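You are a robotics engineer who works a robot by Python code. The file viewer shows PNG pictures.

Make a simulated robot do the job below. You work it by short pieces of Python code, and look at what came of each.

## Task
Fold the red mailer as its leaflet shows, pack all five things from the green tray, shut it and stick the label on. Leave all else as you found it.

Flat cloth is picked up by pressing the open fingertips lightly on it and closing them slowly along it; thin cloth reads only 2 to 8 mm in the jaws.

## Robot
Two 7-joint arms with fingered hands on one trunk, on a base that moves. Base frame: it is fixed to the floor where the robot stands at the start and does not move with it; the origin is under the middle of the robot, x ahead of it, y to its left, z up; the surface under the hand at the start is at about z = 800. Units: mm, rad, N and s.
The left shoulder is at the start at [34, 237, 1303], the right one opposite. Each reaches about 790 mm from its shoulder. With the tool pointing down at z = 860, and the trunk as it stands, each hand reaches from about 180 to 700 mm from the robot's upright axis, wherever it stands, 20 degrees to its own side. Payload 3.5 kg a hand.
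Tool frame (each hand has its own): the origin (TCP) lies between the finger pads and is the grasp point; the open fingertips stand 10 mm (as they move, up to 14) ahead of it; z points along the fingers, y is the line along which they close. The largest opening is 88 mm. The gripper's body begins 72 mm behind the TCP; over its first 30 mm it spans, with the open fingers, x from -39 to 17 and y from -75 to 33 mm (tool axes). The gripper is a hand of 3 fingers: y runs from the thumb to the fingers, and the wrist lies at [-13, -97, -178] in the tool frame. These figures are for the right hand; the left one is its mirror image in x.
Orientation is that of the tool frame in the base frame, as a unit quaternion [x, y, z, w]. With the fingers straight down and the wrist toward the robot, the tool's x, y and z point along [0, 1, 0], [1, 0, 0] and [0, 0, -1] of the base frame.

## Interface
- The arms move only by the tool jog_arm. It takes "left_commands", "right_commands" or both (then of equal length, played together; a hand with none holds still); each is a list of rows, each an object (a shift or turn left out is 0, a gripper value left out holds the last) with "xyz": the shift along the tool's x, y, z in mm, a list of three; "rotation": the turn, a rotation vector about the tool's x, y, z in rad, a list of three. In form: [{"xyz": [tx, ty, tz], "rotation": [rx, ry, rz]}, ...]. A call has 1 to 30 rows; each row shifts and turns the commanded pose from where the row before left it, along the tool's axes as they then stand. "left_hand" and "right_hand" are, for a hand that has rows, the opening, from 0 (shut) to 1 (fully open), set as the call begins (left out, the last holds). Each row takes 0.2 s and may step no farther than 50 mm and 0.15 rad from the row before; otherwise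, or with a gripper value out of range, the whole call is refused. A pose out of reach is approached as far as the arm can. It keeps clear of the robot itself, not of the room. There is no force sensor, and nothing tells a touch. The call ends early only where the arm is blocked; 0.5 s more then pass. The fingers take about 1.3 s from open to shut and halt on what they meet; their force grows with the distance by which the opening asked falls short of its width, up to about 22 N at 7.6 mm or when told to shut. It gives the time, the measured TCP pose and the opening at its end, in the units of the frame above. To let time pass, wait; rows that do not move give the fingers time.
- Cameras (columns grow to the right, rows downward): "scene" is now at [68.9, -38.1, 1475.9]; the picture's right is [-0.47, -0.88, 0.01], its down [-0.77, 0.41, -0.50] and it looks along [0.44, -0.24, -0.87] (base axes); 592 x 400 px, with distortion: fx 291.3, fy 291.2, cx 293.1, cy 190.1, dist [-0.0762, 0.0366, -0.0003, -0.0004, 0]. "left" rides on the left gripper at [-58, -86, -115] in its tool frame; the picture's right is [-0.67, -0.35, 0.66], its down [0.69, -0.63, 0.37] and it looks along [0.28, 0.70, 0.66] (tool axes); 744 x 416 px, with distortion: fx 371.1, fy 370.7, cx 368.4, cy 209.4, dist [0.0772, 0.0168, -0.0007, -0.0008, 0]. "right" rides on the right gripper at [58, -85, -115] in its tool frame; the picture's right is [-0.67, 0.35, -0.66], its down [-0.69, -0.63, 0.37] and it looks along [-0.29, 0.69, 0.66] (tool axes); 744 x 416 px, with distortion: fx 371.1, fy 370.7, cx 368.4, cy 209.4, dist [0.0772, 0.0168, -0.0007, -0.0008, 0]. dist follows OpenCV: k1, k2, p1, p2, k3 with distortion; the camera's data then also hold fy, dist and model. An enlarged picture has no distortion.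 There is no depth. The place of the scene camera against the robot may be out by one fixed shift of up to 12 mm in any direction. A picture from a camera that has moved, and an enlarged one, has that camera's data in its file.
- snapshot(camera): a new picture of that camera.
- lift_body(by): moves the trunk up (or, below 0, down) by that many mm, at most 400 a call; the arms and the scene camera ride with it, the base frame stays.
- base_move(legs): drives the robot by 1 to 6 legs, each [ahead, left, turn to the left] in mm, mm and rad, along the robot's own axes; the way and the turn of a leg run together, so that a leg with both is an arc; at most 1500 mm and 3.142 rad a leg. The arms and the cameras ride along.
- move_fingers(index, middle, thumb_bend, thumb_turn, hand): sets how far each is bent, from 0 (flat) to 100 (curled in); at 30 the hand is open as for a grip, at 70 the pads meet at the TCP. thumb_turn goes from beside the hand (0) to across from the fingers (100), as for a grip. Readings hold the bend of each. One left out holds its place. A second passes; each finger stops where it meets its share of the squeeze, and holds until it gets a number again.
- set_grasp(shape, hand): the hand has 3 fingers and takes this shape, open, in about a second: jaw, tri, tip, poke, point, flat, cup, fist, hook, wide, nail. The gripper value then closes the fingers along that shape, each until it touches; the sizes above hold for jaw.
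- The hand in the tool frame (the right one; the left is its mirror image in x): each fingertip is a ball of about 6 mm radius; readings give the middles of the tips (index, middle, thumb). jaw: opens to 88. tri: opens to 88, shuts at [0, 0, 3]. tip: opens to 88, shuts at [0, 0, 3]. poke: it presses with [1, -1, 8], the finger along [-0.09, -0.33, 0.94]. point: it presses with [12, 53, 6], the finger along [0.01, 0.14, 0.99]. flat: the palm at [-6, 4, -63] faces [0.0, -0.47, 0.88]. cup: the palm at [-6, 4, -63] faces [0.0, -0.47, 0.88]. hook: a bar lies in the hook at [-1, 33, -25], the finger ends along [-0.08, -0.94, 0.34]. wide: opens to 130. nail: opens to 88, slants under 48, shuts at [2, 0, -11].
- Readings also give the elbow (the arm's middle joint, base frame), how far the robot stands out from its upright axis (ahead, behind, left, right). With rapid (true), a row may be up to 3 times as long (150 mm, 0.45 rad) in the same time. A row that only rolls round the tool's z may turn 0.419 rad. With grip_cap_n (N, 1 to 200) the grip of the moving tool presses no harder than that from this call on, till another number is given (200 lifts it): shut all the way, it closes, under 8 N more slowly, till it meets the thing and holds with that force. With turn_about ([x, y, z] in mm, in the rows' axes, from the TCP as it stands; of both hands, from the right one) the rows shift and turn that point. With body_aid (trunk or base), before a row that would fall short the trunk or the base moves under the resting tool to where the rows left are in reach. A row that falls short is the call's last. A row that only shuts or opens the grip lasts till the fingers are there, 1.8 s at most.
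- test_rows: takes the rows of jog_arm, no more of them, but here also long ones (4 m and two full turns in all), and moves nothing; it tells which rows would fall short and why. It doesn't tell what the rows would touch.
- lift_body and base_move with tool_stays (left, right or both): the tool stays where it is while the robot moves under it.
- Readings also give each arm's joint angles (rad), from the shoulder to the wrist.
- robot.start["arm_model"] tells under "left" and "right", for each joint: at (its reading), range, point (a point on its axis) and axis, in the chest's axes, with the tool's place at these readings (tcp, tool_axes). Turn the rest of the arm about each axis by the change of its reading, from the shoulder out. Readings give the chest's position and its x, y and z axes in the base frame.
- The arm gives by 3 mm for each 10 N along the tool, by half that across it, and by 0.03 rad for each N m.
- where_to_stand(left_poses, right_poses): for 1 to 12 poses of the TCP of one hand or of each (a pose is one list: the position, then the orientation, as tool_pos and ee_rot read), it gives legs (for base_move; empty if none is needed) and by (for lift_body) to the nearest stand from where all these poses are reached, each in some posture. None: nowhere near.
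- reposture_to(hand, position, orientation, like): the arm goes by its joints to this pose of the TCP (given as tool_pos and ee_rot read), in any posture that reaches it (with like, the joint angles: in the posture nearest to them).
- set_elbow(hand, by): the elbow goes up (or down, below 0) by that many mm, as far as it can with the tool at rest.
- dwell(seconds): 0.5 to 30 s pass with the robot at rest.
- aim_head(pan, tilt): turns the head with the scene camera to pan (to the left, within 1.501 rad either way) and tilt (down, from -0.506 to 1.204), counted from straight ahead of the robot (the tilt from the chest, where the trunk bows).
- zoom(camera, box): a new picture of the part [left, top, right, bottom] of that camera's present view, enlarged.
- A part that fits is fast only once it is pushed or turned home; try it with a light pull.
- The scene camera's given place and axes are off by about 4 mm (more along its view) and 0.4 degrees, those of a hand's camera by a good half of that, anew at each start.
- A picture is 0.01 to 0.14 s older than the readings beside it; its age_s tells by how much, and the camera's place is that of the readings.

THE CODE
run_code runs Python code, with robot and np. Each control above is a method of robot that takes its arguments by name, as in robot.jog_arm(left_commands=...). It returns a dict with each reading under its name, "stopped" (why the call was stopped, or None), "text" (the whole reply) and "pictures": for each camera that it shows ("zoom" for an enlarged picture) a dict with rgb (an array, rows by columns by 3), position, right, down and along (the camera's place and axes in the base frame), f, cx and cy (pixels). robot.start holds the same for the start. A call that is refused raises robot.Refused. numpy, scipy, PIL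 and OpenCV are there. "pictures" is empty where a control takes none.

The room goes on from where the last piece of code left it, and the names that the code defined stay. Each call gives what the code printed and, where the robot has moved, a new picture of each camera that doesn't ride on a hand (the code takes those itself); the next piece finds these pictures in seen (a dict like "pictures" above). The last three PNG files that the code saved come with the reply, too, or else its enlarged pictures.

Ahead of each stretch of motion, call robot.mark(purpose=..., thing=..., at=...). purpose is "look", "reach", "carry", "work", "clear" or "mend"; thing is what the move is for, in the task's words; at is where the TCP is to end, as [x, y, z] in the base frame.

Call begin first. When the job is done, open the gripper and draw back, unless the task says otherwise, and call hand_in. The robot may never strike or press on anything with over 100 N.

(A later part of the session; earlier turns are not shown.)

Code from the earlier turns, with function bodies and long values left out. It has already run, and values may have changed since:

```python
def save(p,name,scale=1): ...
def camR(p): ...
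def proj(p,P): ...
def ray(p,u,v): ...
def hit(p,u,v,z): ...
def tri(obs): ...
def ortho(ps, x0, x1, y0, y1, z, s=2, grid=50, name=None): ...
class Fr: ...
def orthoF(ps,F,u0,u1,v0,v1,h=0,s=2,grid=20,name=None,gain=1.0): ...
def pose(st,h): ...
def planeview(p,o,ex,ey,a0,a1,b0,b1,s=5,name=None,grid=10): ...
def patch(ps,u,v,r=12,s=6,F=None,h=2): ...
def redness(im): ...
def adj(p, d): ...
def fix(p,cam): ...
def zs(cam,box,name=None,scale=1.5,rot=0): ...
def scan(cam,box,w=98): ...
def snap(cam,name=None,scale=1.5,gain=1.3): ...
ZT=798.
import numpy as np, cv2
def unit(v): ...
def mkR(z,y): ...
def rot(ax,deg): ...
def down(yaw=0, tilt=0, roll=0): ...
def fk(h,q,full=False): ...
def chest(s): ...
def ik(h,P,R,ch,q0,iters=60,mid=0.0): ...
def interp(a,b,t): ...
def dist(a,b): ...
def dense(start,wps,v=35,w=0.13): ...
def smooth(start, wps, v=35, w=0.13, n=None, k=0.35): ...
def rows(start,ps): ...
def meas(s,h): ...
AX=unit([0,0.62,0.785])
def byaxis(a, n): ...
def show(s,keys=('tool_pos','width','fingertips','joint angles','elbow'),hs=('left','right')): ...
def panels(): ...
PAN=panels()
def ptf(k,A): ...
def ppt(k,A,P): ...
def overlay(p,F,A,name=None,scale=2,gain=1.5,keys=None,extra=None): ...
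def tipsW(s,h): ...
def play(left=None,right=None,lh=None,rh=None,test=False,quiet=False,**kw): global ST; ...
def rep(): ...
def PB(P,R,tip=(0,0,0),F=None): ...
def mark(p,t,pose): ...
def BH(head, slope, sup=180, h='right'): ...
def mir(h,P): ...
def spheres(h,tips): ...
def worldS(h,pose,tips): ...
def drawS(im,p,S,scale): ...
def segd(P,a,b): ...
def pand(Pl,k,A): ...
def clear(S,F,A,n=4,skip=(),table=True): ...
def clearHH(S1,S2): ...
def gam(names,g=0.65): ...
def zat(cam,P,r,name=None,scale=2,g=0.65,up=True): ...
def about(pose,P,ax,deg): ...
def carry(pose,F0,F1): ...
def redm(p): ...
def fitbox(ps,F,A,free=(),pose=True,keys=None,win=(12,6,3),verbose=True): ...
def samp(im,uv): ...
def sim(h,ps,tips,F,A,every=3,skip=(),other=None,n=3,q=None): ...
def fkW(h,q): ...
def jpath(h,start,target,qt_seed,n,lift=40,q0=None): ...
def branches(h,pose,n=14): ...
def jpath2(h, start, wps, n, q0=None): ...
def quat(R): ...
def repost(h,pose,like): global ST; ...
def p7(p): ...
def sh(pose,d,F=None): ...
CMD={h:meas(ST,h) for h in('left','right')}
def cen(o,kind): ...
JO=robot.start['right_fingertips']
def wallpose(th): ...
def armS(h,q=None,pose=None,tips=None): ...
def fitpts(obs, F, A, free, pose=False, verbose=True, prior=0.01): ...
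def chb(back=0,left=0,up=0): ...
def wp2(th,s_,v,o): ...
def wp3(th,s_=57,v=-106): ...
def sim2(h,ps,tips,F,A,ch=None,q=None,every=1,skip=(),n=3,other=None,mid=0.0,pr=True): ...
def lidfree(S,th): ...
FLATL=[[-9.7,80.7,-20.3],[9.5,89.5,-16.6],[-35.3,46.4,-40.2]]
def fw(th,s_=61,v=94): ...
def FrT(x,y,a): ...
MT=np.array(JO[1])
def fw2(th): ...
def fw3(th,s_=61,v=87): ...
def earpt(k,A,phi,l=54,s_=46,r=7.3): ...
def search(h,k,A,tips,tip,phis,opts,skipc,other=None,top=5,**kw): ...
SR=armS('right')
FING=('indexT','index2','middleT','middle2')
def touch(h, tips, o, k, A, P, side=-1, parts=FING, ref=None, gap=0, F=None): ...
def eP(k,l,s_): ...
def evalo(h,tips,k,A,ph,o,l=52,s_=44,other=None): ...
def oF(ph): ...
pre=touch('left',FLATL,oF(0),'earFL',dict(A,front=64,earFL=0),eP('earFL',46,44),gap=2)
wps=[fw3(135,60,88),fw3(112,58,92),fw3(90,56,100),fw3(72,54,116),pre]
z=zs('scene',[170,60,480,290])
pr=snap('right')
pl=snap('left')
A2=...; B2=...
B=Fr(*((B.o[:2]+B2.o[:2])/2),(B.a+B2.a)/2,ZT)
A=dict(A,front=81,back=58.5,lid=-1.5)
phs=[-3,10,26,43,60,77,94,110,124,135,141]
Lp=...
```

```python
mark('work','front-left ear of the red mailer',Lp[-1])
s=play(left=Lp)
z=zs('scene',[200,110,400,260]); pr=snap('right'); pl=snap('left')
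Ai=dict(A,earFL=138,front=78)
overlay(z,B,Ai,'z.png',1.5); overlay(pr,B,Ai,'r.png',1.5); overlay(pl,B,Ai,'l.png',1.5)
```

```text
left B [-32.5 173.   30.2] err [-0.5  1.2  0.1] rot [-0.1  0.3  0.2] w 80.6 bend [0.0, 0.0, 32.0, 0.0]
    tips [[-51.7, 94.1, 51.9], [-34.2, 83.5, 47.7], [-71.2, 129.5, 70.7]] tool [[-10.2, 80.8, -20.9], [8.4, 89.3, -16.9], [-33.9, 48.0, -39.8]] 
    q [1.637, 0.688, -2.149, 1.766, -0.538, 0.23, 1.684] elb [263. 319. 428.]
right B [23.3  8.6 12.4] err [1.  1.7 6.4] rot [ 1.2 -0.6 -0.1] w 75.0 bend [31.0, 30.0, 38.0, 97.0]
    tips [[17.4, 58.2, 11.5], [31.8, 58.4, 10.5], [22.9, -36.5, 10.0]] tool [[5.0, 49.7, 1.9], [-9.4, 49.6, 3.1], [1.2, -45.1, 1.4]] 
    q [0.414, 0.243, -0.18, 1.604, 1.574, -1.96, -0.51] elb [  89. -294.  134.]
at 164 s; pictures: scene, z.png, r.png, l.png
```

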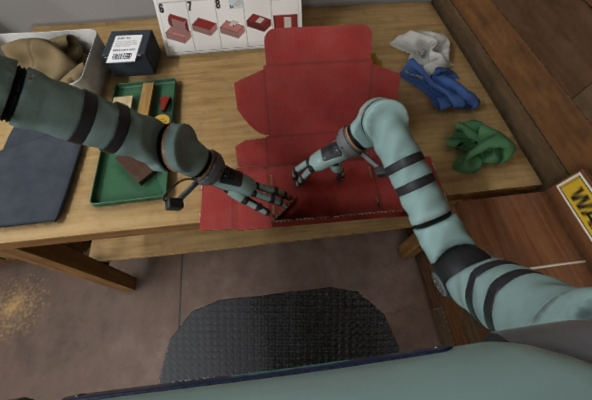

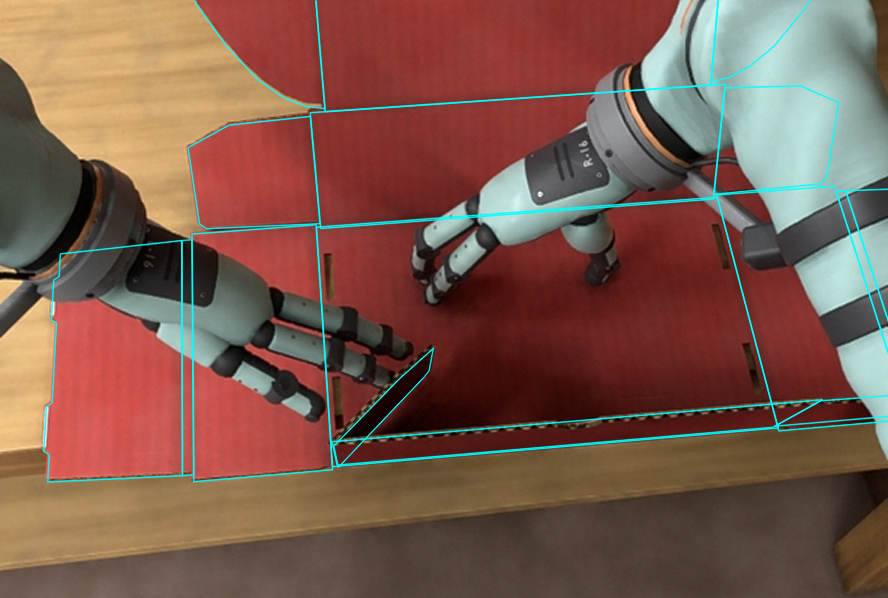

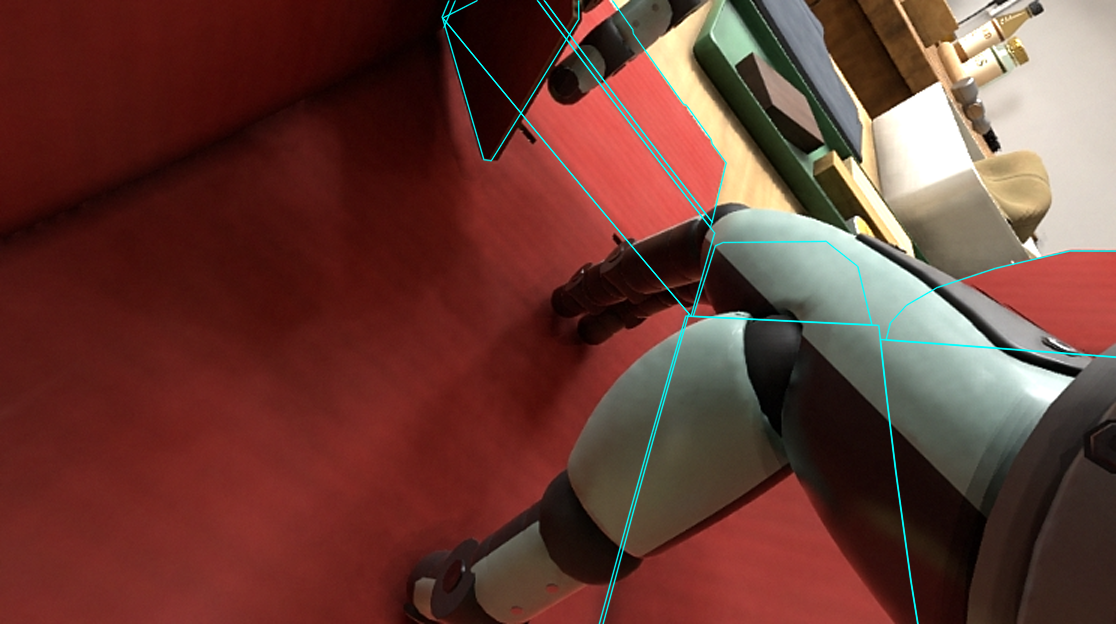

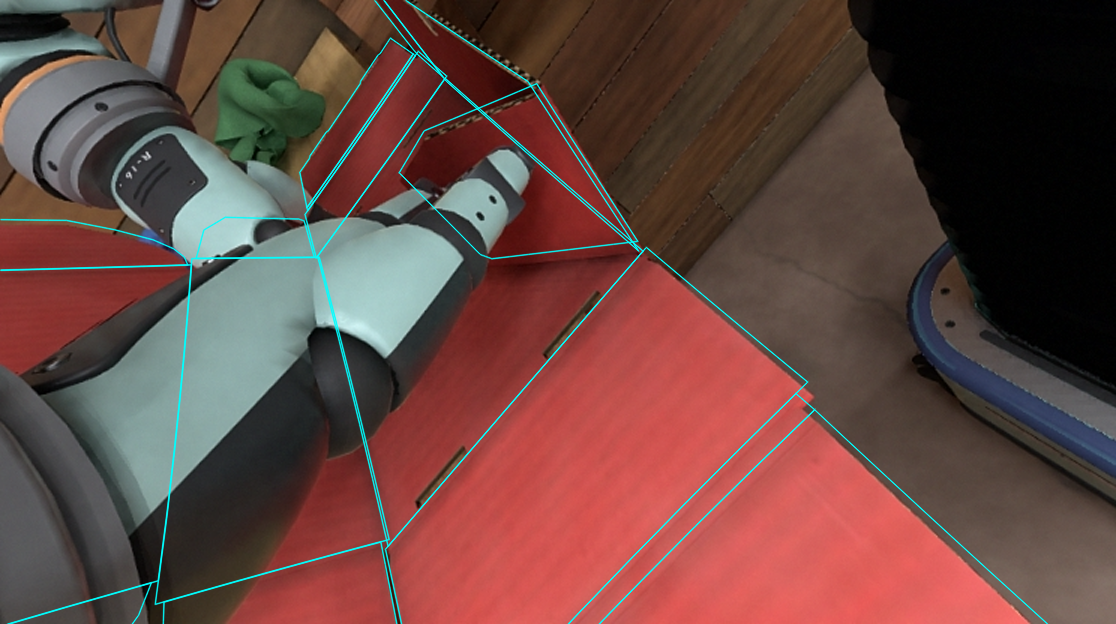

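```python
oB=(-104,43,22)
w=[touch('left',FLATL,[-98,50,3],'earFL',dict(A,earFL=118),eP('earFL',52,42)),touch('left',FLATL,[-98,48,8],'earFL',dict(A,earFL=85),eP('earFL',56,42))]
MID=(np.array(FLATL[0])+FLATL[1])/2
pre=touch('left',FLATL,oB,'earBL',dict(A,back=54,earBL=-5),eP('earBL',50,46),gap=3)
print(B.l(pre[0]+pre[1]@MID))
w+=[PB([0,178,52],BH(-100,46,12,'left'),MID),PB([70,217,48],BH(-102,44,18,'left'),MID),PB([122,212,38],BH(*oB,'left'),MID),sh(pre,[6,14,0]),pre]
Lp=smooth(CMD['left'],w,v=28,w=0.1); print(len(Lp))
sim2('left',Lp,FLATL,B,dict(A,earFL=80),every=1,other=SR)
play(left=Lp,test=True)
```

```text
[130.225 167.926  18.98 ]
11
0 [ 1.59  0.73 -2.11  1.74 -0.55  0.3   1.63] e0/0 elb [261. 339. 418.] wr [333. 161. 204.] [('earFL:index2', -6), ('earFL:middle2', -4), ('earFL:middle1', 2)] ('middleT', 'index2', 43)
1 [ 1.53  0.82 -2.07  1.73 -0.55  0.37  1.58] e0/0 elb [249. 368. 410.] wr [336. 193. 199.] [('earFL:middle2', -7), ('earFL:indexT', -2), ('earFL:middleT', 1)] ('middleT', 'index2', 63)
2 [ 1.47  0.88 -2.02  1.68 -0.56  0.49  1.5 ] e0/0 elb [238. 387. 401.] wr [350. 221. 195.] [('earFL:middleT', 8), ('earFL:middle2', 17), ('earFL:indexT', 20)] ('middleT', 'index2', 82)
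3 [ 1.43  0.9  -1.98  1.57 -0.56  0.64  1.4 ] e0/0 elb [233. 395. 393.] wr [372. 244. 191.] [('earFL:middleT', 35), ('earFL:indexT', 39), ('outL:middleT', 39)] ('middleT', 'index2', 100)
4 [ 1.4   0.89 -1.94  1.43 -0.56  0.78  1.33] e0/0 elb [233. 393. 383.] wr [397. 261. 187.] [('outL:middleT', 38), ('topL:middleT', 40), ('table:middleT', 40)] ('middleT', 'middle2', 116)
5 [ 1.37  0.85 -1.92  1.27 -0.56  0.93  1.26] e0/0 elb [237. 384. 373.] wr [424. 276. 183.] [('earBL:middleT', 36), ('topL:middleT', 36), ('outL:middleT', 36)] ('middleT', 'middle2', 132)
6 [ 1.35  0.77 -1.91  1.06 -0.56  1.1   1.18] e0/0 elb [243. 366. 358.] wr [453. 286. 178.] [('earBL:middleT', 17), ('earBL:middle2', 24), ('inL:middleT', 35)] ('middleT', 'middle2', 147)
7 [ 1.32  0.63 -1.91  0.78 -0.58  1.3   1.11] e0/0 elb [251. 332. 335.] wr [483. 285. 171.] [('earBL:middleT', 10), ('earBL:middle2', 17), ('earBL:indexT', 19)] ('middleT', 'middle2', 157)
8 [ 1.25  0.37 -1.94  0.27 -0.64  1.61  0.96] e0/0 elb [249. 265. 290.] wr [505. 273. 160.] [('earBL:indexT', 10), ('earBL:index2', 14), ('table:middleT', 20)] ('indexT', 'middle2', 156)
9 [ 1.25  0.38 -1.79  0.36 -0.73  1.49  1.05] e12/1 elb [250. 266. 293.] wr [503. 248. 157.] [('table:middleT', 8), ('table:middle2', 12), ('earBL:index2', 14)] ('indexT', 'middle2', 141)
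10 [ 1.24  0.34 -1.74  0.32 -0.79  1.51  1.06] e7/1 elb [248. 255. 287.] wr [502. 238. 153.] [('table:middleT', 8), ('earBL:index2', 8), ('earBL:thumbT', 9)] ('indexT', 'middle2', 130)
left hand would fall short: row 10 (row 10: the arm is stretched; short by 17.0 mm and 0.0 rad; the last pose is in reach with the trunk moved by -100.0 mm; with body_aid the robot looks for a place from which the rows are in reach)
left fingertips at the last pose, as now bent (base frame): [[449.0, -58.0, 822.0], [464.0, -70.0, 813.0], [438.0, -19.0, 843.0]]
at 166 s; pictures: scene
```

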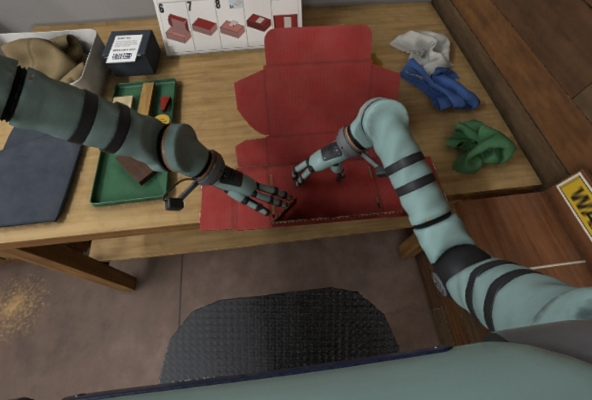

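```python
w2=w[:2]+[PB([-12,180,52],BH(-99,46,12,'left'),MID),PB([8,212,50],BH(-100,44,16,'left'),MID)]
Lp=smooth(CMD['left'],w2,v=26,w=0.1)
mark('reach','back-left ear of the red mailer',pre)
s=play(left=Lp,quiet=True)
z=zs('scene',[200,110,400,260]); pr=snap('right'); pl=snap('left')
for f0 in (72,84):
    B2,A2=fitbox([z,pr,pl],B,dict(A,earFL=f0),free=('front','earFL'),pose=False,win=(10,6,3))
overlay(z,B,A2,'z.png',1.5); overlay(pr,B,A2,'r.png',1.5); overlay(pl,B,A2,'l.png',1.5)
```

```text
fit n 405 med 0.98 TB [ 325.6 -125.4] ang -1.14 {'front': np.float64(68.6), 'earFL': np.float64(90.4)}
fit n 427 med 1.02 TB [ 325.6 -125.4] ang -1.14 {'front': np.float64(68.5), 'earFL': np.float64(90.6)}
at 169 s; pictures: scene, z.png, r.png, l.png
```

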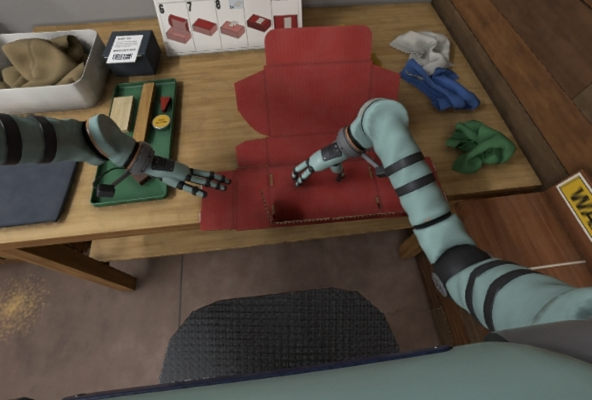

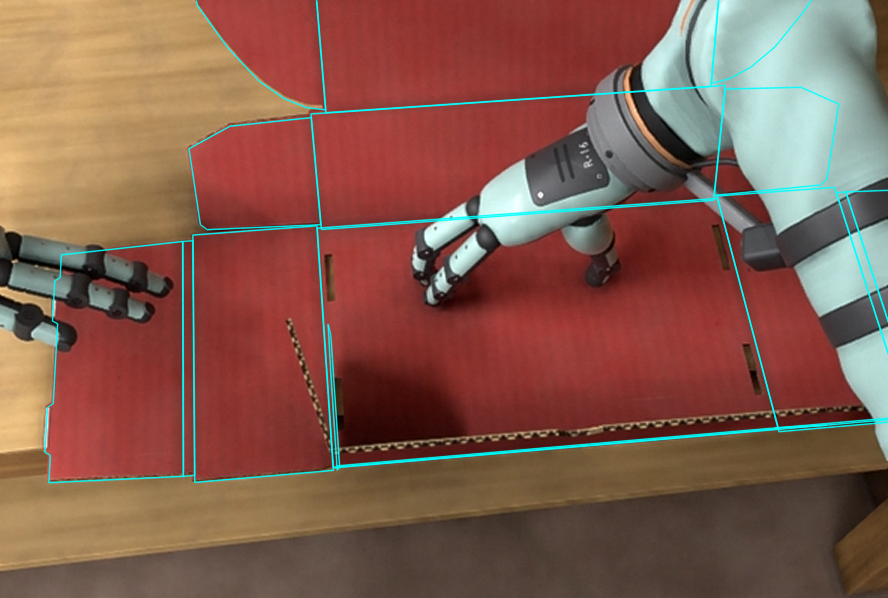

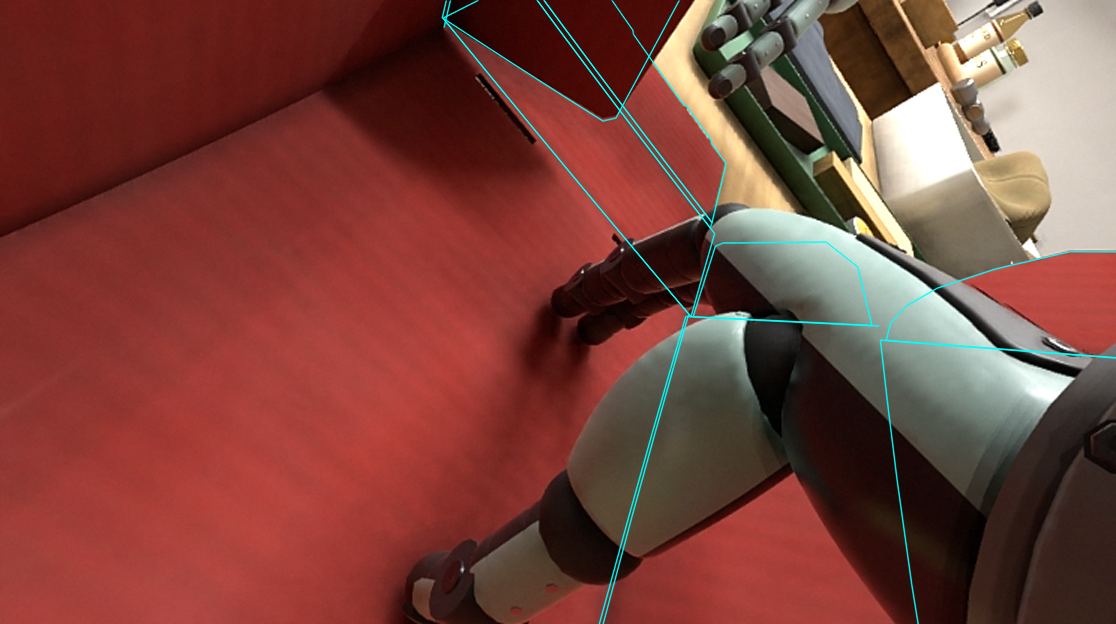

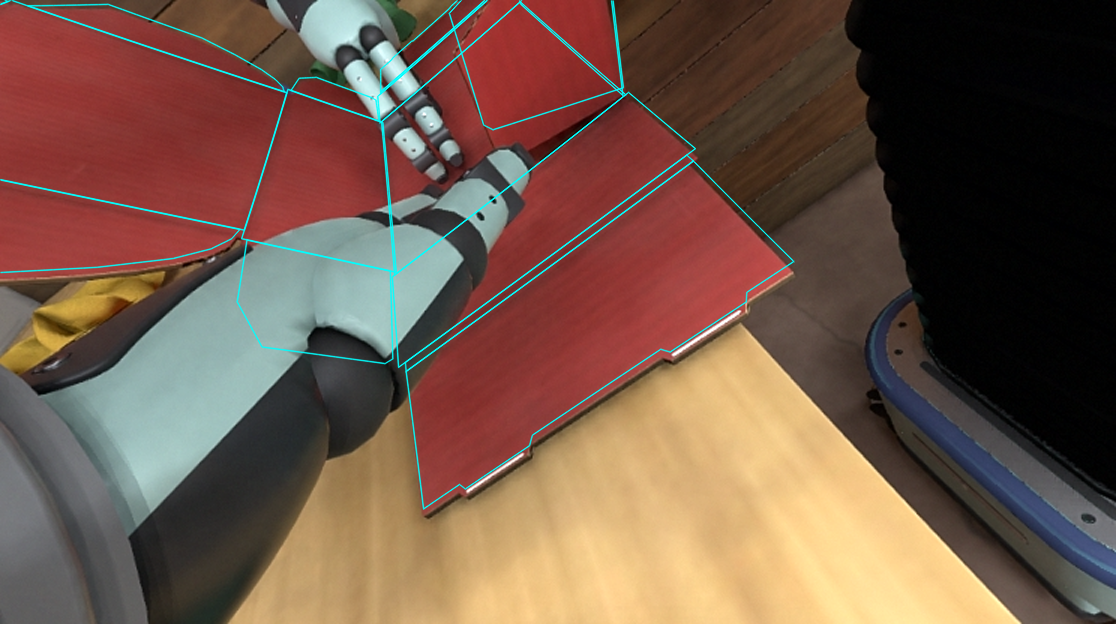

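```python
k=1.5
obs=[(z,'earFL',[-132,193],289/k,319/k),(z,'front',([-150,-121],[-150,121]),500/k,437/k),(z,'front',([-150,-121],[-150,121]),700/k,421/k),(pl,'earFL',[-83,193],492/k,146/k)]
B2,A2=fitpts(obs,B,dict(A,earFL=75,front=75),('front','earFL'))
zz=zs('left',[380,150,560,270],'b.png',1.3)
zz2=zs('left',[260,250,400,360],'a.png',1.3)
```

```text
res [1.7 1.  1.5 0.9 1.8 2.5] TB [ 325.6 -125.4] ang -1.14 {'front': 74.1, 'earFL': 77.4}
at 172 s; pictures: b.png, a.png
```

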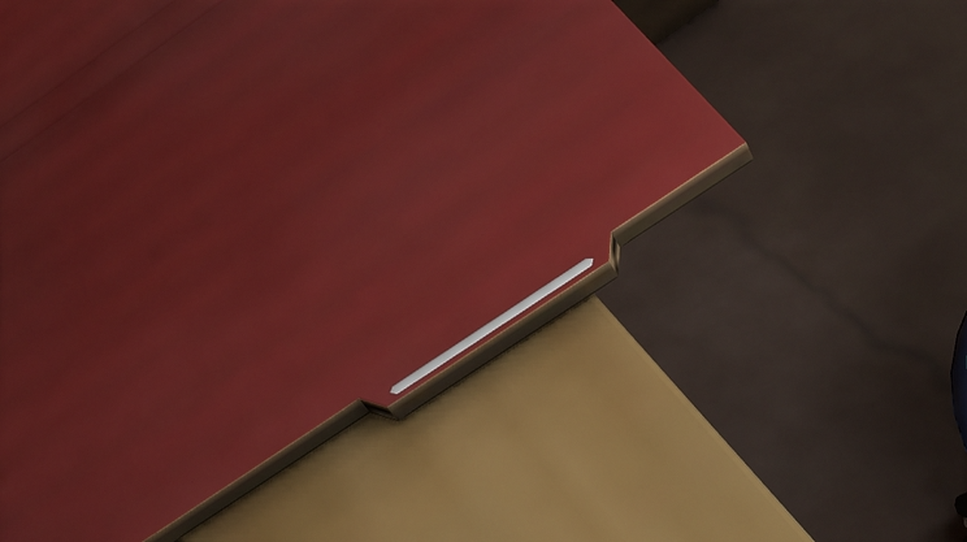

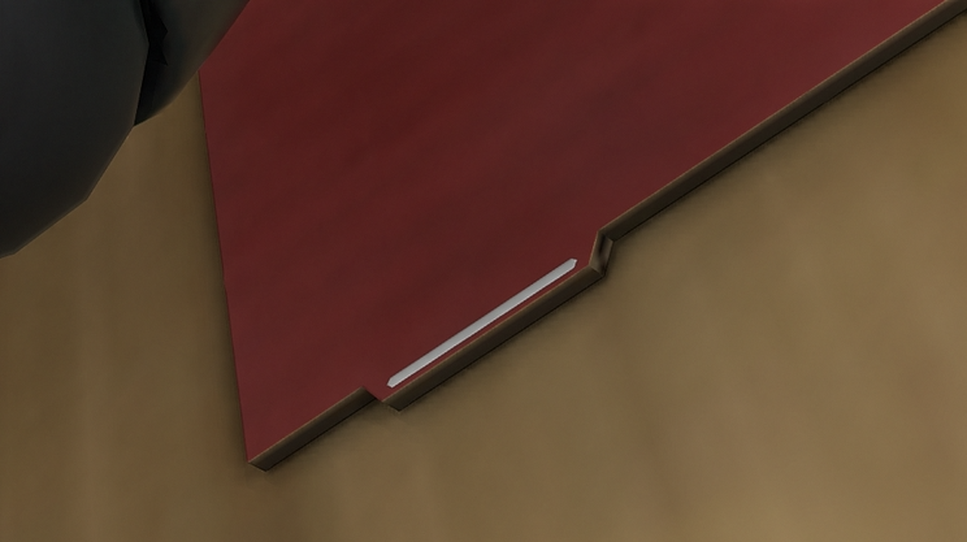

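```python
A=dict(A,front=74,earFL=77)
s=robot.base_move(legs=[[65,0,0]],tool_stays='right'); ST=s; print(s['stopped'],s['robot x, y, heading'])
CMD['left']=meas(ST,'left'); rep()
z=zs('scene',[170,50,490,320]); pr=snap('right'); pl=snap('left')
B2,A2=fitbox([z,pr,pl],B,A,free=('back',),win=(10,6,3),keys=[k for k in PAN if k not in('earFL','front')])
overlay(z,B2,A2,'z.png',1.5); overlay(pl,B2,A2,'l.png',1.5)
```

```text
None [-12.9, 7.9, -0.227]
left B [ 67.  296.8  22.4] err [0. 0. 0.] rot [0. 0. 0.] w 0.1 bend [0.0, 0.0, 32.0, 0.0]
    tips [[64.9, 218.7, 53.6], [82.8, 210.3, 46.9], [43.8, 252.9, 73.1]] tool [[-10.2, 80.8, -20.9], [8.4, 89.3, -16.9], [-33.9, 48.0, -39.8]] 
    q [1.356, 0.984, -1.923, 1.522, -0.571, 0.766, 1.333] elb [281. 417. 384.]
right B [22.6  9.3 13.4] err [0.3 2.5 7.4] rot [ 1.  -0.7 -0.3] w 75.6 bend [31.0, 30.0, 38.0, 97.0]
    tips [[16.9, 59.0, 12.3], [31.9, 58.9, 11.5], [22.3, -36.7, 12.0]] tool [[5.0, 49.7, 1.9], [-10.0, 49.4, 2.9], [0.9, -46.0, 0.6]] 
    q [0.229, 0.274, -0.227, 1.873, 1.574, -1.983, -0.412] elb [  95. -313.  117.]
fit n 355 med 0.69 TB [ 327.7 -125.3] ang -1.0 {'back': np.float64(58.6)}
at 176 s; pictures: scene, z.png, l.png
```

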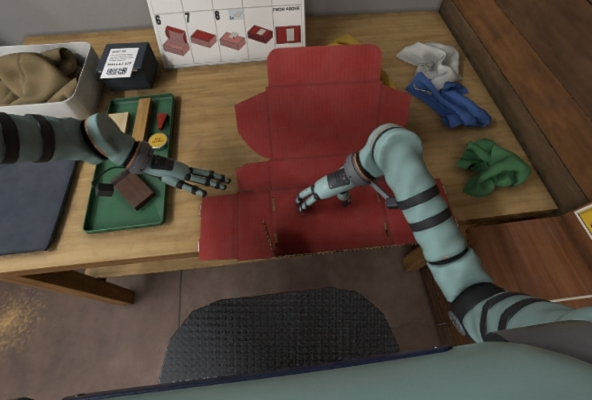

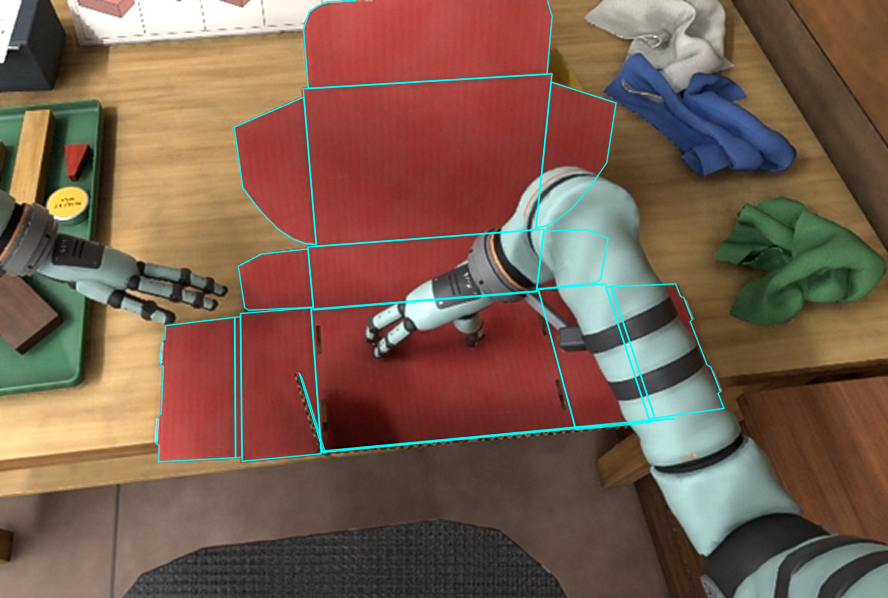

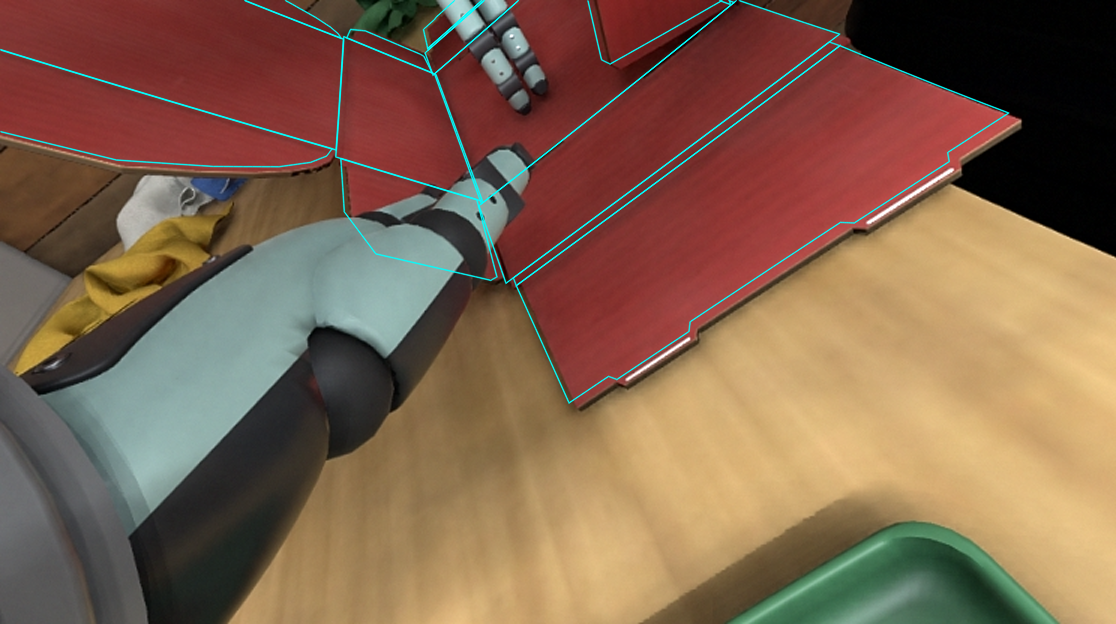

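```python
B=Fr(*B2.o[:2],B2.a,ZT); A=dict(A,back=58.5)
SR=armS('right')
def oBf(ph): return [np.interp(ph,[0,60,150],y) for y in([-103,-98,-88],[42,42,44],[20,18,14])]
pre=touch('left',FLATL,oBf(0),'earBL',dict(A,back=57,earBL=-5),eP('earBL',50,48),gap=3)
ap=smooth(CMD['left'],[PB([120,214,36],BH(*oBf(0),'left'),MID),sh(pre,[5,16,1]),pre],v=24,w=0.1)
phs=[2,16,32,49,66,83,100,115,127,134]
As=[dict(A,earBL=ph,back=np.interp(ph,[0,50,90,135],[59,64,60,55])) for ph in phs]
sw=[touch('left',FLATL,oBf(ph),'earBL',a,eP('earBL',np.interp(ph,[0,60],[50,52]),np.interp(ph,[0,90],[46,36]))) for ph,a in zip(phs,As)]
Lp=ap+sw
sim2('left',Lp,FLATL,B,[A]*len(ap)+As,every=1,other=SR,n=3)
play(left=Lp,test=True)
```

```text
0 [ 1.34  0.94 -1.91  1.43 -0.57  0.83  1.31] e0/0 elb [287. 409. 375.] wr [456. 287. 178.] [('earBL:middleT', 12), ('earBL:middle2', 21), ('earBL:indexT', 33)] ('middleT', 'middle2', 149)
1 [ 1.32  0.88 -1.89  1.29 -0.57  0.94  1.25] e0/0 elb [294. 395. 362.] wr [478. 288. 169.] [('earBL:middleT', 9), ('earBL:middle2', 17), ('earBL:indexT', 20)] ('middleT', 'middle2', 156)
2 [ 1.31  0.8  -1.88  1.15 -0.57  1.04  1.21] e0/0 elb [301. 377. 348.] wr [498. 284. 161.] [('earBL:indexT', 13), ('earBL:middleT', 19), ('earBL:index2', 19)] ('indexT', 'middle2', 160)
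3 [ 1.3   0.73 -1.87  1.07 -0.56  1.06  1.21] e0/0 elb [307. 360. 339.] wr [507. 269. 154.] [('earBL:indexT', 9), ('earBL:index2', 10), ('table:middleT', 18)] ('indexT', 'middle2', 151)
4 [ 1.3   0.69 -1.87  1.05 -0.56  1.04  1.24] e0/0 elb [311. 348. 334.] wr [509. 251. 150.] [('earBL:index2', 8), ('earBL:indexT', 13), ('table:middleT', 14)] ('indexT', 'middle2', 137)
5 [ 1.3   0.68 -1.87  1.06 -0.56  1.02  1.26] e0/0 elb [312. 346. 334.] wr [506. 242. 150.] [('earBL:index2', 5), ('earBL:thumbT', 12), ('earBL:indexT', 12)] ('indexT', 'middle2', 129)
6 [ 1.32  0.74 -1.88  1.17 -0.55  0.95  1.29] e0/0 elb [308. 360. 344.] wr [494. 246. 156.] [('earBL:index2', 0), ('earBL:indexT', 4), ('earBL:index1', 14)] ('indexT', 'middle2', 125)
7 [ 1.33  0.81 -1.89  1.32 -0.54  0.85  1.34] e0/0 elb [303. 378. 356.] wr [473. 249. 164.] [('earBL:index2', 0), ('earBL:indexT', 1), ('earBL:middleT', 17)] ('indexT', 'middle2', 119)
8 [ 1.34  0.87 -1.9   1.45 -0.53  0.75  1.4 ] e0/0 elb [297. 391. 366.] wr [452. 248. 171.] [('earBL:indexT', 0), ('earBL:index2', 1), ('earBL:middleT', 11)] ('middleT', 'middle2', 109)
9 [ 1.36  0.9  -1.91  1.57 -0.52  0.64  1.47] e0/0 elb [294. 399. 374.] wr [431. 241. 176.] [('earBL:indexT', 0), ('earBL:index2', 3), ('earBL:middleT', 6)] ('middleT', 'middle2', 95)
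10 [ 1.38  0.91 -1.93  1.65 -0.51  0.53  1.54] e0/0 elb [295. 398. 380.] wr [415. 229. 181.] [('earBL:indexT', 0), ('earBL:middleT', 0), ('earBL:index2', 5)] ('middleT', 'middle2', 79)
11 [ 1.4   0.9  -1.95  1.71 -0.49  0.44  1.61] e0/0 elb [297. 395. 384.] wr [404. 217. 185.] [('earBL:middleT', 0), ('earBL:indexT', 5), ('earBL:middle2', 9)] ('middleT', 'middle2', 67)
12 [ 1.43  0.88 -1.97  1.74 -0.48  0.35  1.67] e0/0 elb [302. 388. 388.] wr [396. 204. 188.] [('earBL:middleT', 0), ('earBL:middle2', 9), ('earBL:indexT', 10)] ('middleT', 'middle2', 55)
13 [ 1.45  0.85 -1.99  1.76 -0.46  0.28  1.72] e0/0 elb [307. 379. 391.] wr [391. 191. 190.] [('earBL:middleT', 0), ('earBL:middle2', 9), ('earBL:indexT', 14)] ('middleT', 'middle2', 46)
14 [ 1.47  0.82 -2.01  1.76 -0.44  0.24  1.76] e0/0 elb [312. 370. 392.] wr [390. 181. 190.] [('earBL:middleT', 0), ('earBL:middle2', 9), ('earBL:indexT', 17)] ('indexT', 'middle2', 37)
15 [ 1.48  0.8  -2.01  1.75 -0.43  0.21  1.78] e0/0 elb [314. 365. 392.] wr [390. 175. 190.] [('earBL:middleT', 0), ('earBL:middle2', 9), ('earBL:indexT', 18)] ('indexT', 'middle2', 33)
every row is in reach
left fingertips at the last pose, as now bent (base frame): [[359.0, -110.0, 862.0], [376.0, -120.0, 855.0], [340.0, -74.0, 881.0]]
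at 176 s; pictures: scene
```

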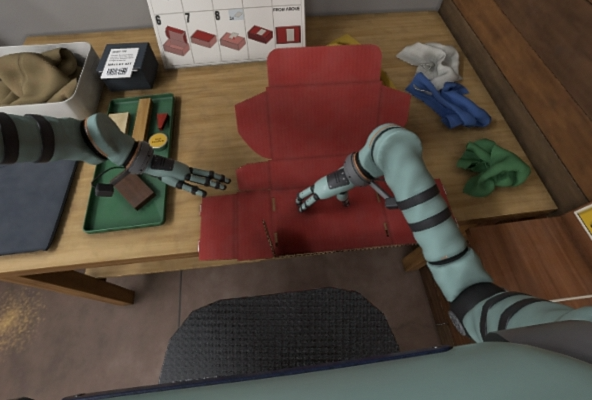

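```python
mark('work','back-left ear of the red mailer',Lp[-1])
s=play(left=Lp)
z=zs('scene',[200,110,400,260]); pr=snap('right'); pl=snap('left')
Ai=As[-1]
overlay(z,B,Ai,'z.png',1.5); overlay(pr,B,Ai,'r.png',1.5); overlay(pl,B,Ai,'l.png',1.5)
```

```text
left B [ 36.1 175.6  30.4] err [-0.2 -1.7 -0.3] rot [-0.4  0.  -0.1] w 80.6 bend [2.0, 0.0, 32.0, 0.0]
    tips [[45.0, 99.2, 61.3], [64.8, 93.1, 56.7], [19.3, 129.4, 81.6]] tool [[-10.5, 79.9, -19.2], [8.4, 89.3, -16.9], [-33.9, 48.0, -39.8]] 
    q [1.468, 0.812, -2.002, 1.763, -0.431, 0.216, 1.768] elb [314. 367. 391.]
right B [20.8 10.2 13.2] err [0.6 3.5 7.2] rot [ 1.3 -0.5 -0.3] w 78.8 bend [31.0, 30.0, 38.0, 97.0]
    tips [[15.2, 59.8, 12.4], [29.8, 61.0, 11.8], [21.2, -39.9, 11.7]] tool [[5.0, 49.7, 1.9], [-9.6, 50.7, 2.7], [0.2, -50.1, 0.3]] 
    q [0.227, 0.276, -0.227, 1.876, 1.578, -1.979, -0.41] elb [  95. -312.  120.]
at 181 s; pictures: scene, z.png, r.png, l.png
```

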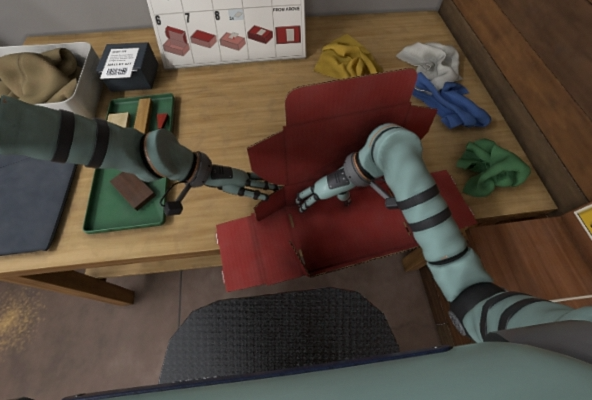

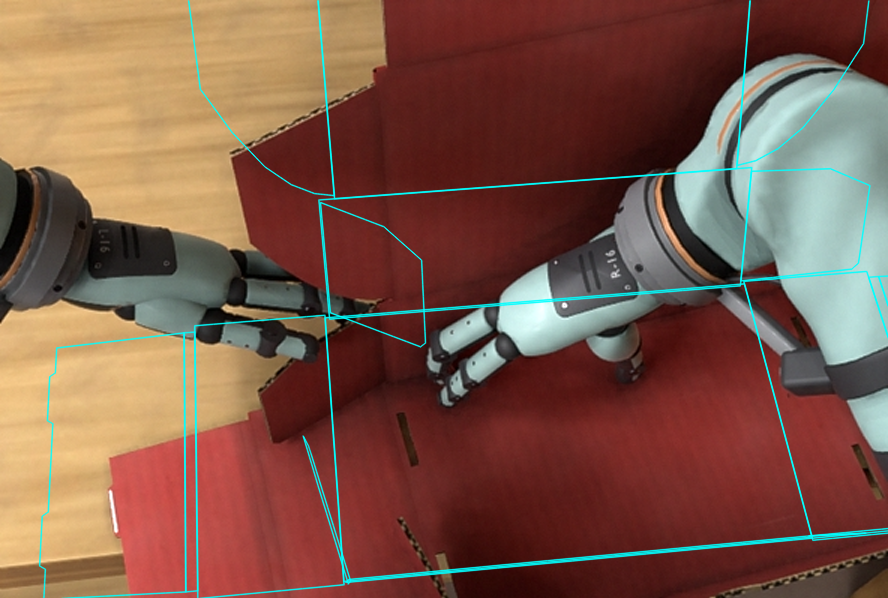

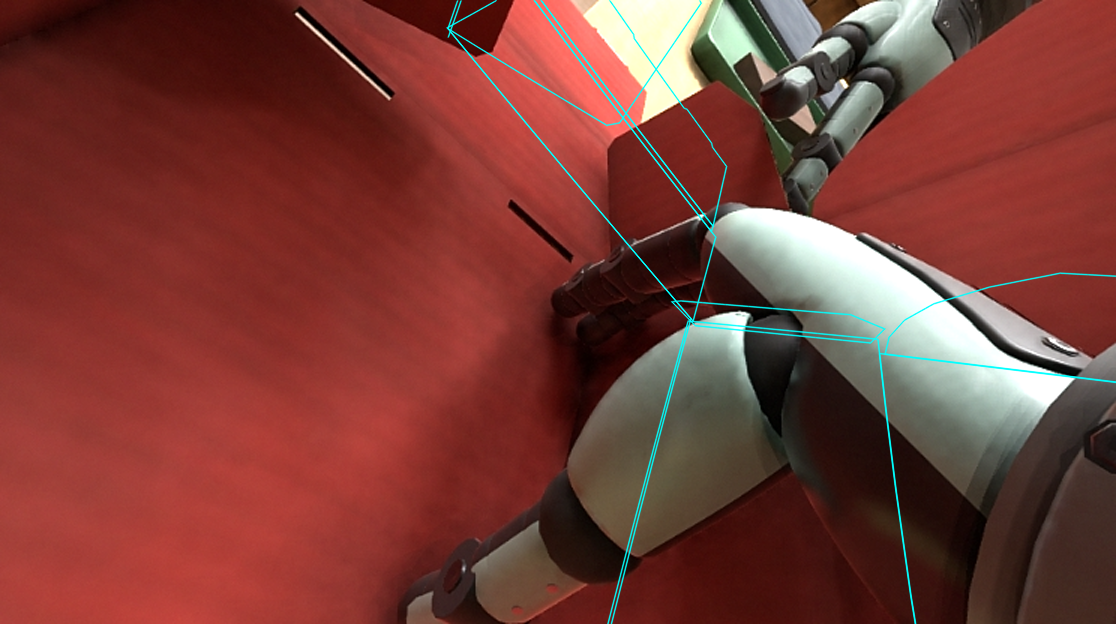

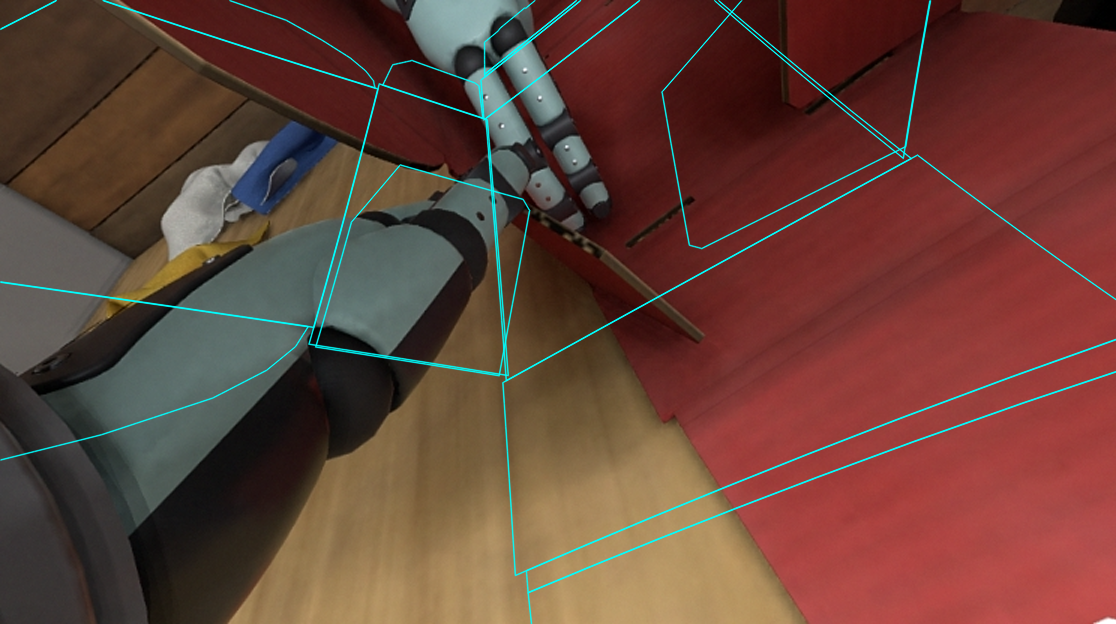

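```python
z=zs('scene',[190,50,500,310])
k=1.5
im=overlay(z,B,{},'z.png',1.5,keys=[])
F0=FrT(308,-150,10)
KEYS=['outL','topL','inL','outR','topR','inR','lid','flap','wingL','wingR']
B2,A2=fitbox([z,pl],F0,dict(A,back=88,lid=-3,earBL=35),free=('back','lid'),win=(20,12,6,3),keys=KEYS)
overlay(z,B2,A2,'z.png',1.5); overlay(pr,B2,A2,'r.png',1.5); overlay(pl,B2,A2,'l.png',1.5)
```

```text
fit n 239 med 0.46 TB [ 303.8 -165.6] ang 8.37 {'back': np.float64(79.7), 'lid': np.float64(0.4)}
at 183 s; pictures: z.png, r.png, l.png
```

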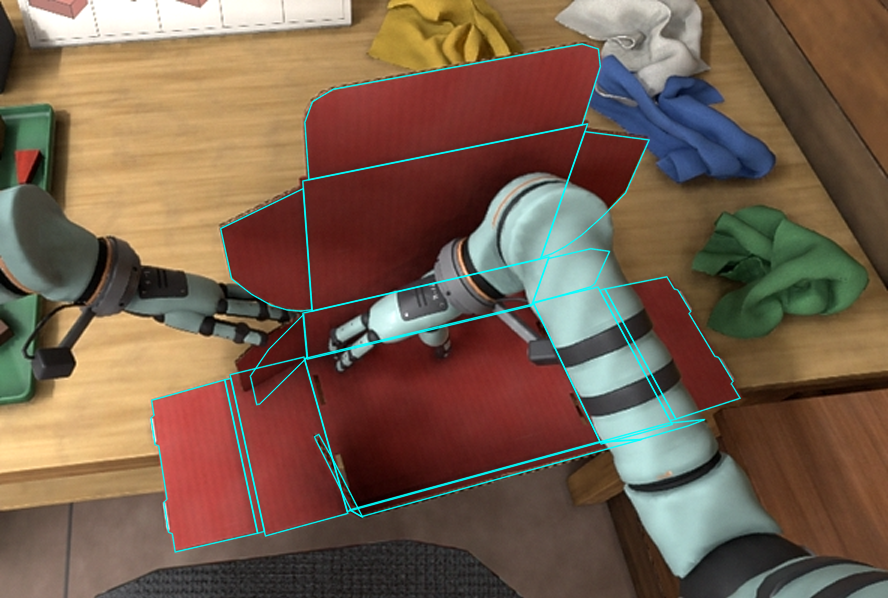

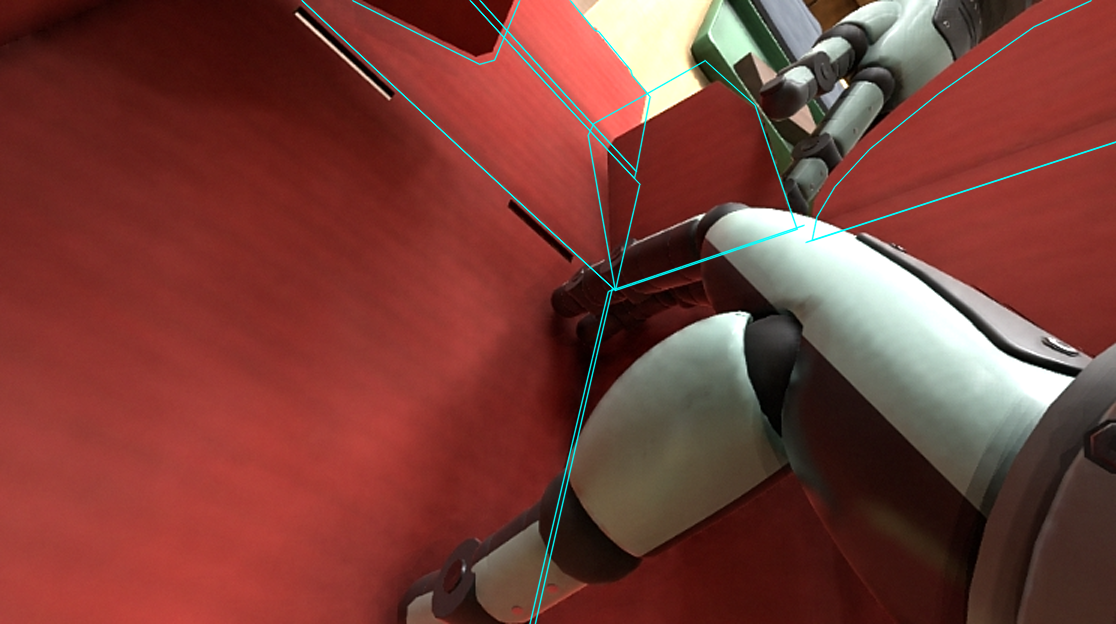

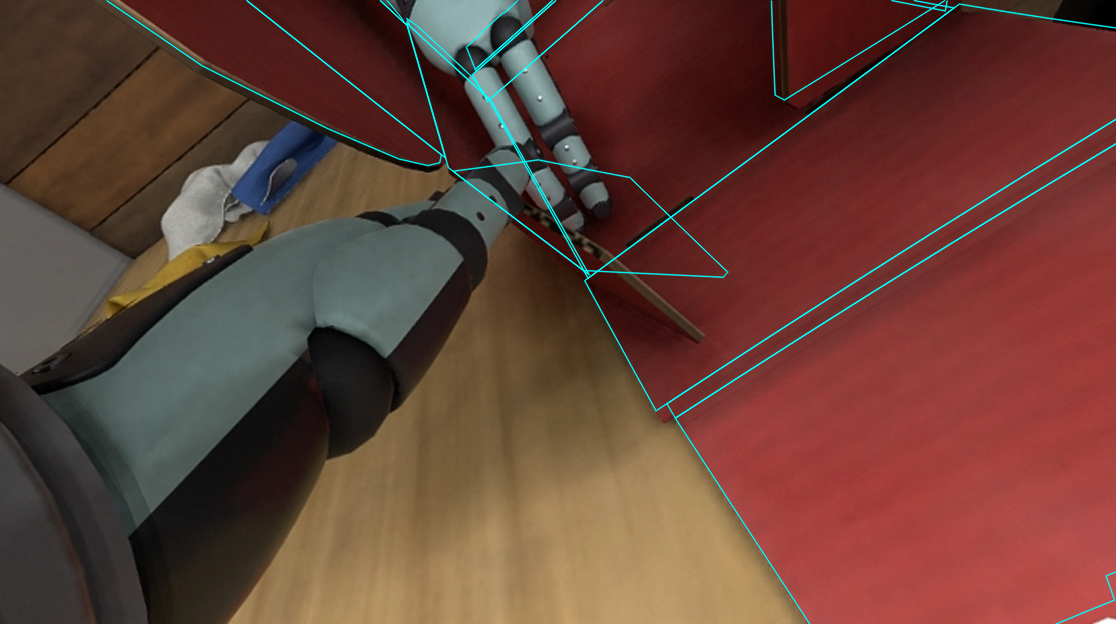

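```python
B=B2; A=dict(A,back=78,lid=-1,earBL=22)
print(B.l(tipsW(ST,'left')).round(0),B.l(tipsW(ST,'right')).round(0))
L0=meas(ST,'left'); ax=L0[1]@AX
Bn=FrT(326,-152,0)
lend=PB([112,212,48],BH(-100,42,20,'left'),MID,F=Bn)
Lp=smooth(CMD['left'],[(L0[0]+B.R@[12,22,2],L0[1]),(L0[0]+B.R@[16,70,6],L0[1]),lend],v=26,w=0.1)
c0=CMD['right']; up=(np.r_[c0[0][:2],ZT+19],c0[1])
ct=PB([72,75,15.5],down(95),MT); ct2=carry(ct,B,Bn)
RH=PB([12,0,15],down(90),F=Bn); RHp=sh(RH,[0,0,-11])
Rp=[c0]*2+[interp(c0,up,.5),up]+[interp(up,ct,t) for t in(.3,.7,.95)]+[interp(ct,ct2,t) for t in(.15,.38,.62,.83,.96,1)]+smooth(ct2,[sh(RH,[14,6,9]),sh(RH,[0,0,3])],v=20)+[sh(RH,[0,0,-5]),RHp]
print(len(Lp),len(Rp),B.l(up[0]).round(0),B.l(ct[0]).round(0))
sim2('left',Lp,FLATL,B,dict(A,back=70),n=3)
sim2('right',[up,ct],JO,B,dict(A,back=68),n=5)
play(left=Lp,right=Rp,test=True)
```

```text
[[ 90. 127.  61.]
 [109. 118.  57.]
 [ 70. 161.  82.]] [[54. 93. 12.]
 [69. 92. 12.]
 [44. -6. 12.]]
6 20 [50. 40. 19.] [68. 25. 19.]
0 [ 1.46  0.84 -1.99  1.74 -0.44  0.26  1.74] e0/0 elb [310. 376. 392.] wr [395. 189. 191.] [('earBL:indexT', 0), ('earBL:index2', 0), ('wingL:index2', 7)] 
1 [ 1.43  0.91 -1.98  1.75 -0.47  0.32  1.69] e0/0 elb [299. 395. 393.] wr [397. 214. 192.] [('earBL:indexT', 13), ('earBL:index2', 14), ('earBL:thumbT', 20)] 
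2 [ 1.41  0.97 -1.96  1.75 -0.49  0.38  1.63] e0/0 elb [288. 413. 394.] wr [399. 239. 193.] [('earBL:indexT', 26), ('earBL:index2', 30), ('earBL:thumbT', 38)] 
3 [ 1.37  0.96 -1.91  1.62 -0.51  0.55  1.54] e0/0 elb [288. 412. 383.] wr [425. 253. 187.] [('earBL:indexT', 48), ('table:middleT', 48), ('earBL:index2', 51)] 
4 [ 1.34  0.9  -1.88  1.45 -0.53  0.74  1.44] e0/0 elb [294. 399. 370.] wr [457. 261. 177.] [('table:middleT', 40), ('table:middle2', 45), ('table:indexT', 47)] 
5 [ 1.33  0.87 -1.87  1.36 -0.54  0.83  1.39] e0/0 elb [297. 392. 363.] wr [471. 265. 173.] [('table:middleT', 37), ('table:middle2', 41), ('table:indexT', 44)] 
0 [ 0.25  0.3  -0.23  1.88  1.6  -2.01 -0.37] e0/0 elb [ 102. -315.  120.] wr [ 361. -216.  197.] [('base:middleT', 5), ('base:indexT', 6), ('table:middleT', 7), ('back:middleT', 7), ('base:thumbT', 7)] 
1 [ 0.37  0.35 -0.26  1.72  1.79 -2.11 -0.52] e0/0 elb [ 141. -326.  136.] wr [ 402. -223.  196.] [('lid:palm', 1), ('back:thumbT', 1), ('back:middleT', 2), ('back:palm', 3), ('back:middle2', 4)] 
every row is in reach
left fingertips at the last pose, as now bent (base frame): [[431.0, -34.0, 850.0], [447.0, -46.0, 844.0], [417.0, 4.0, 871.0]]
right fingertips at the last pose, as now bent (base frame): [[302.0, -174.0, 807.0], [316.0, -175.0, 806.0], [284.0, -271.0, 806.0]]
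at 185 s; pictures: scene
```

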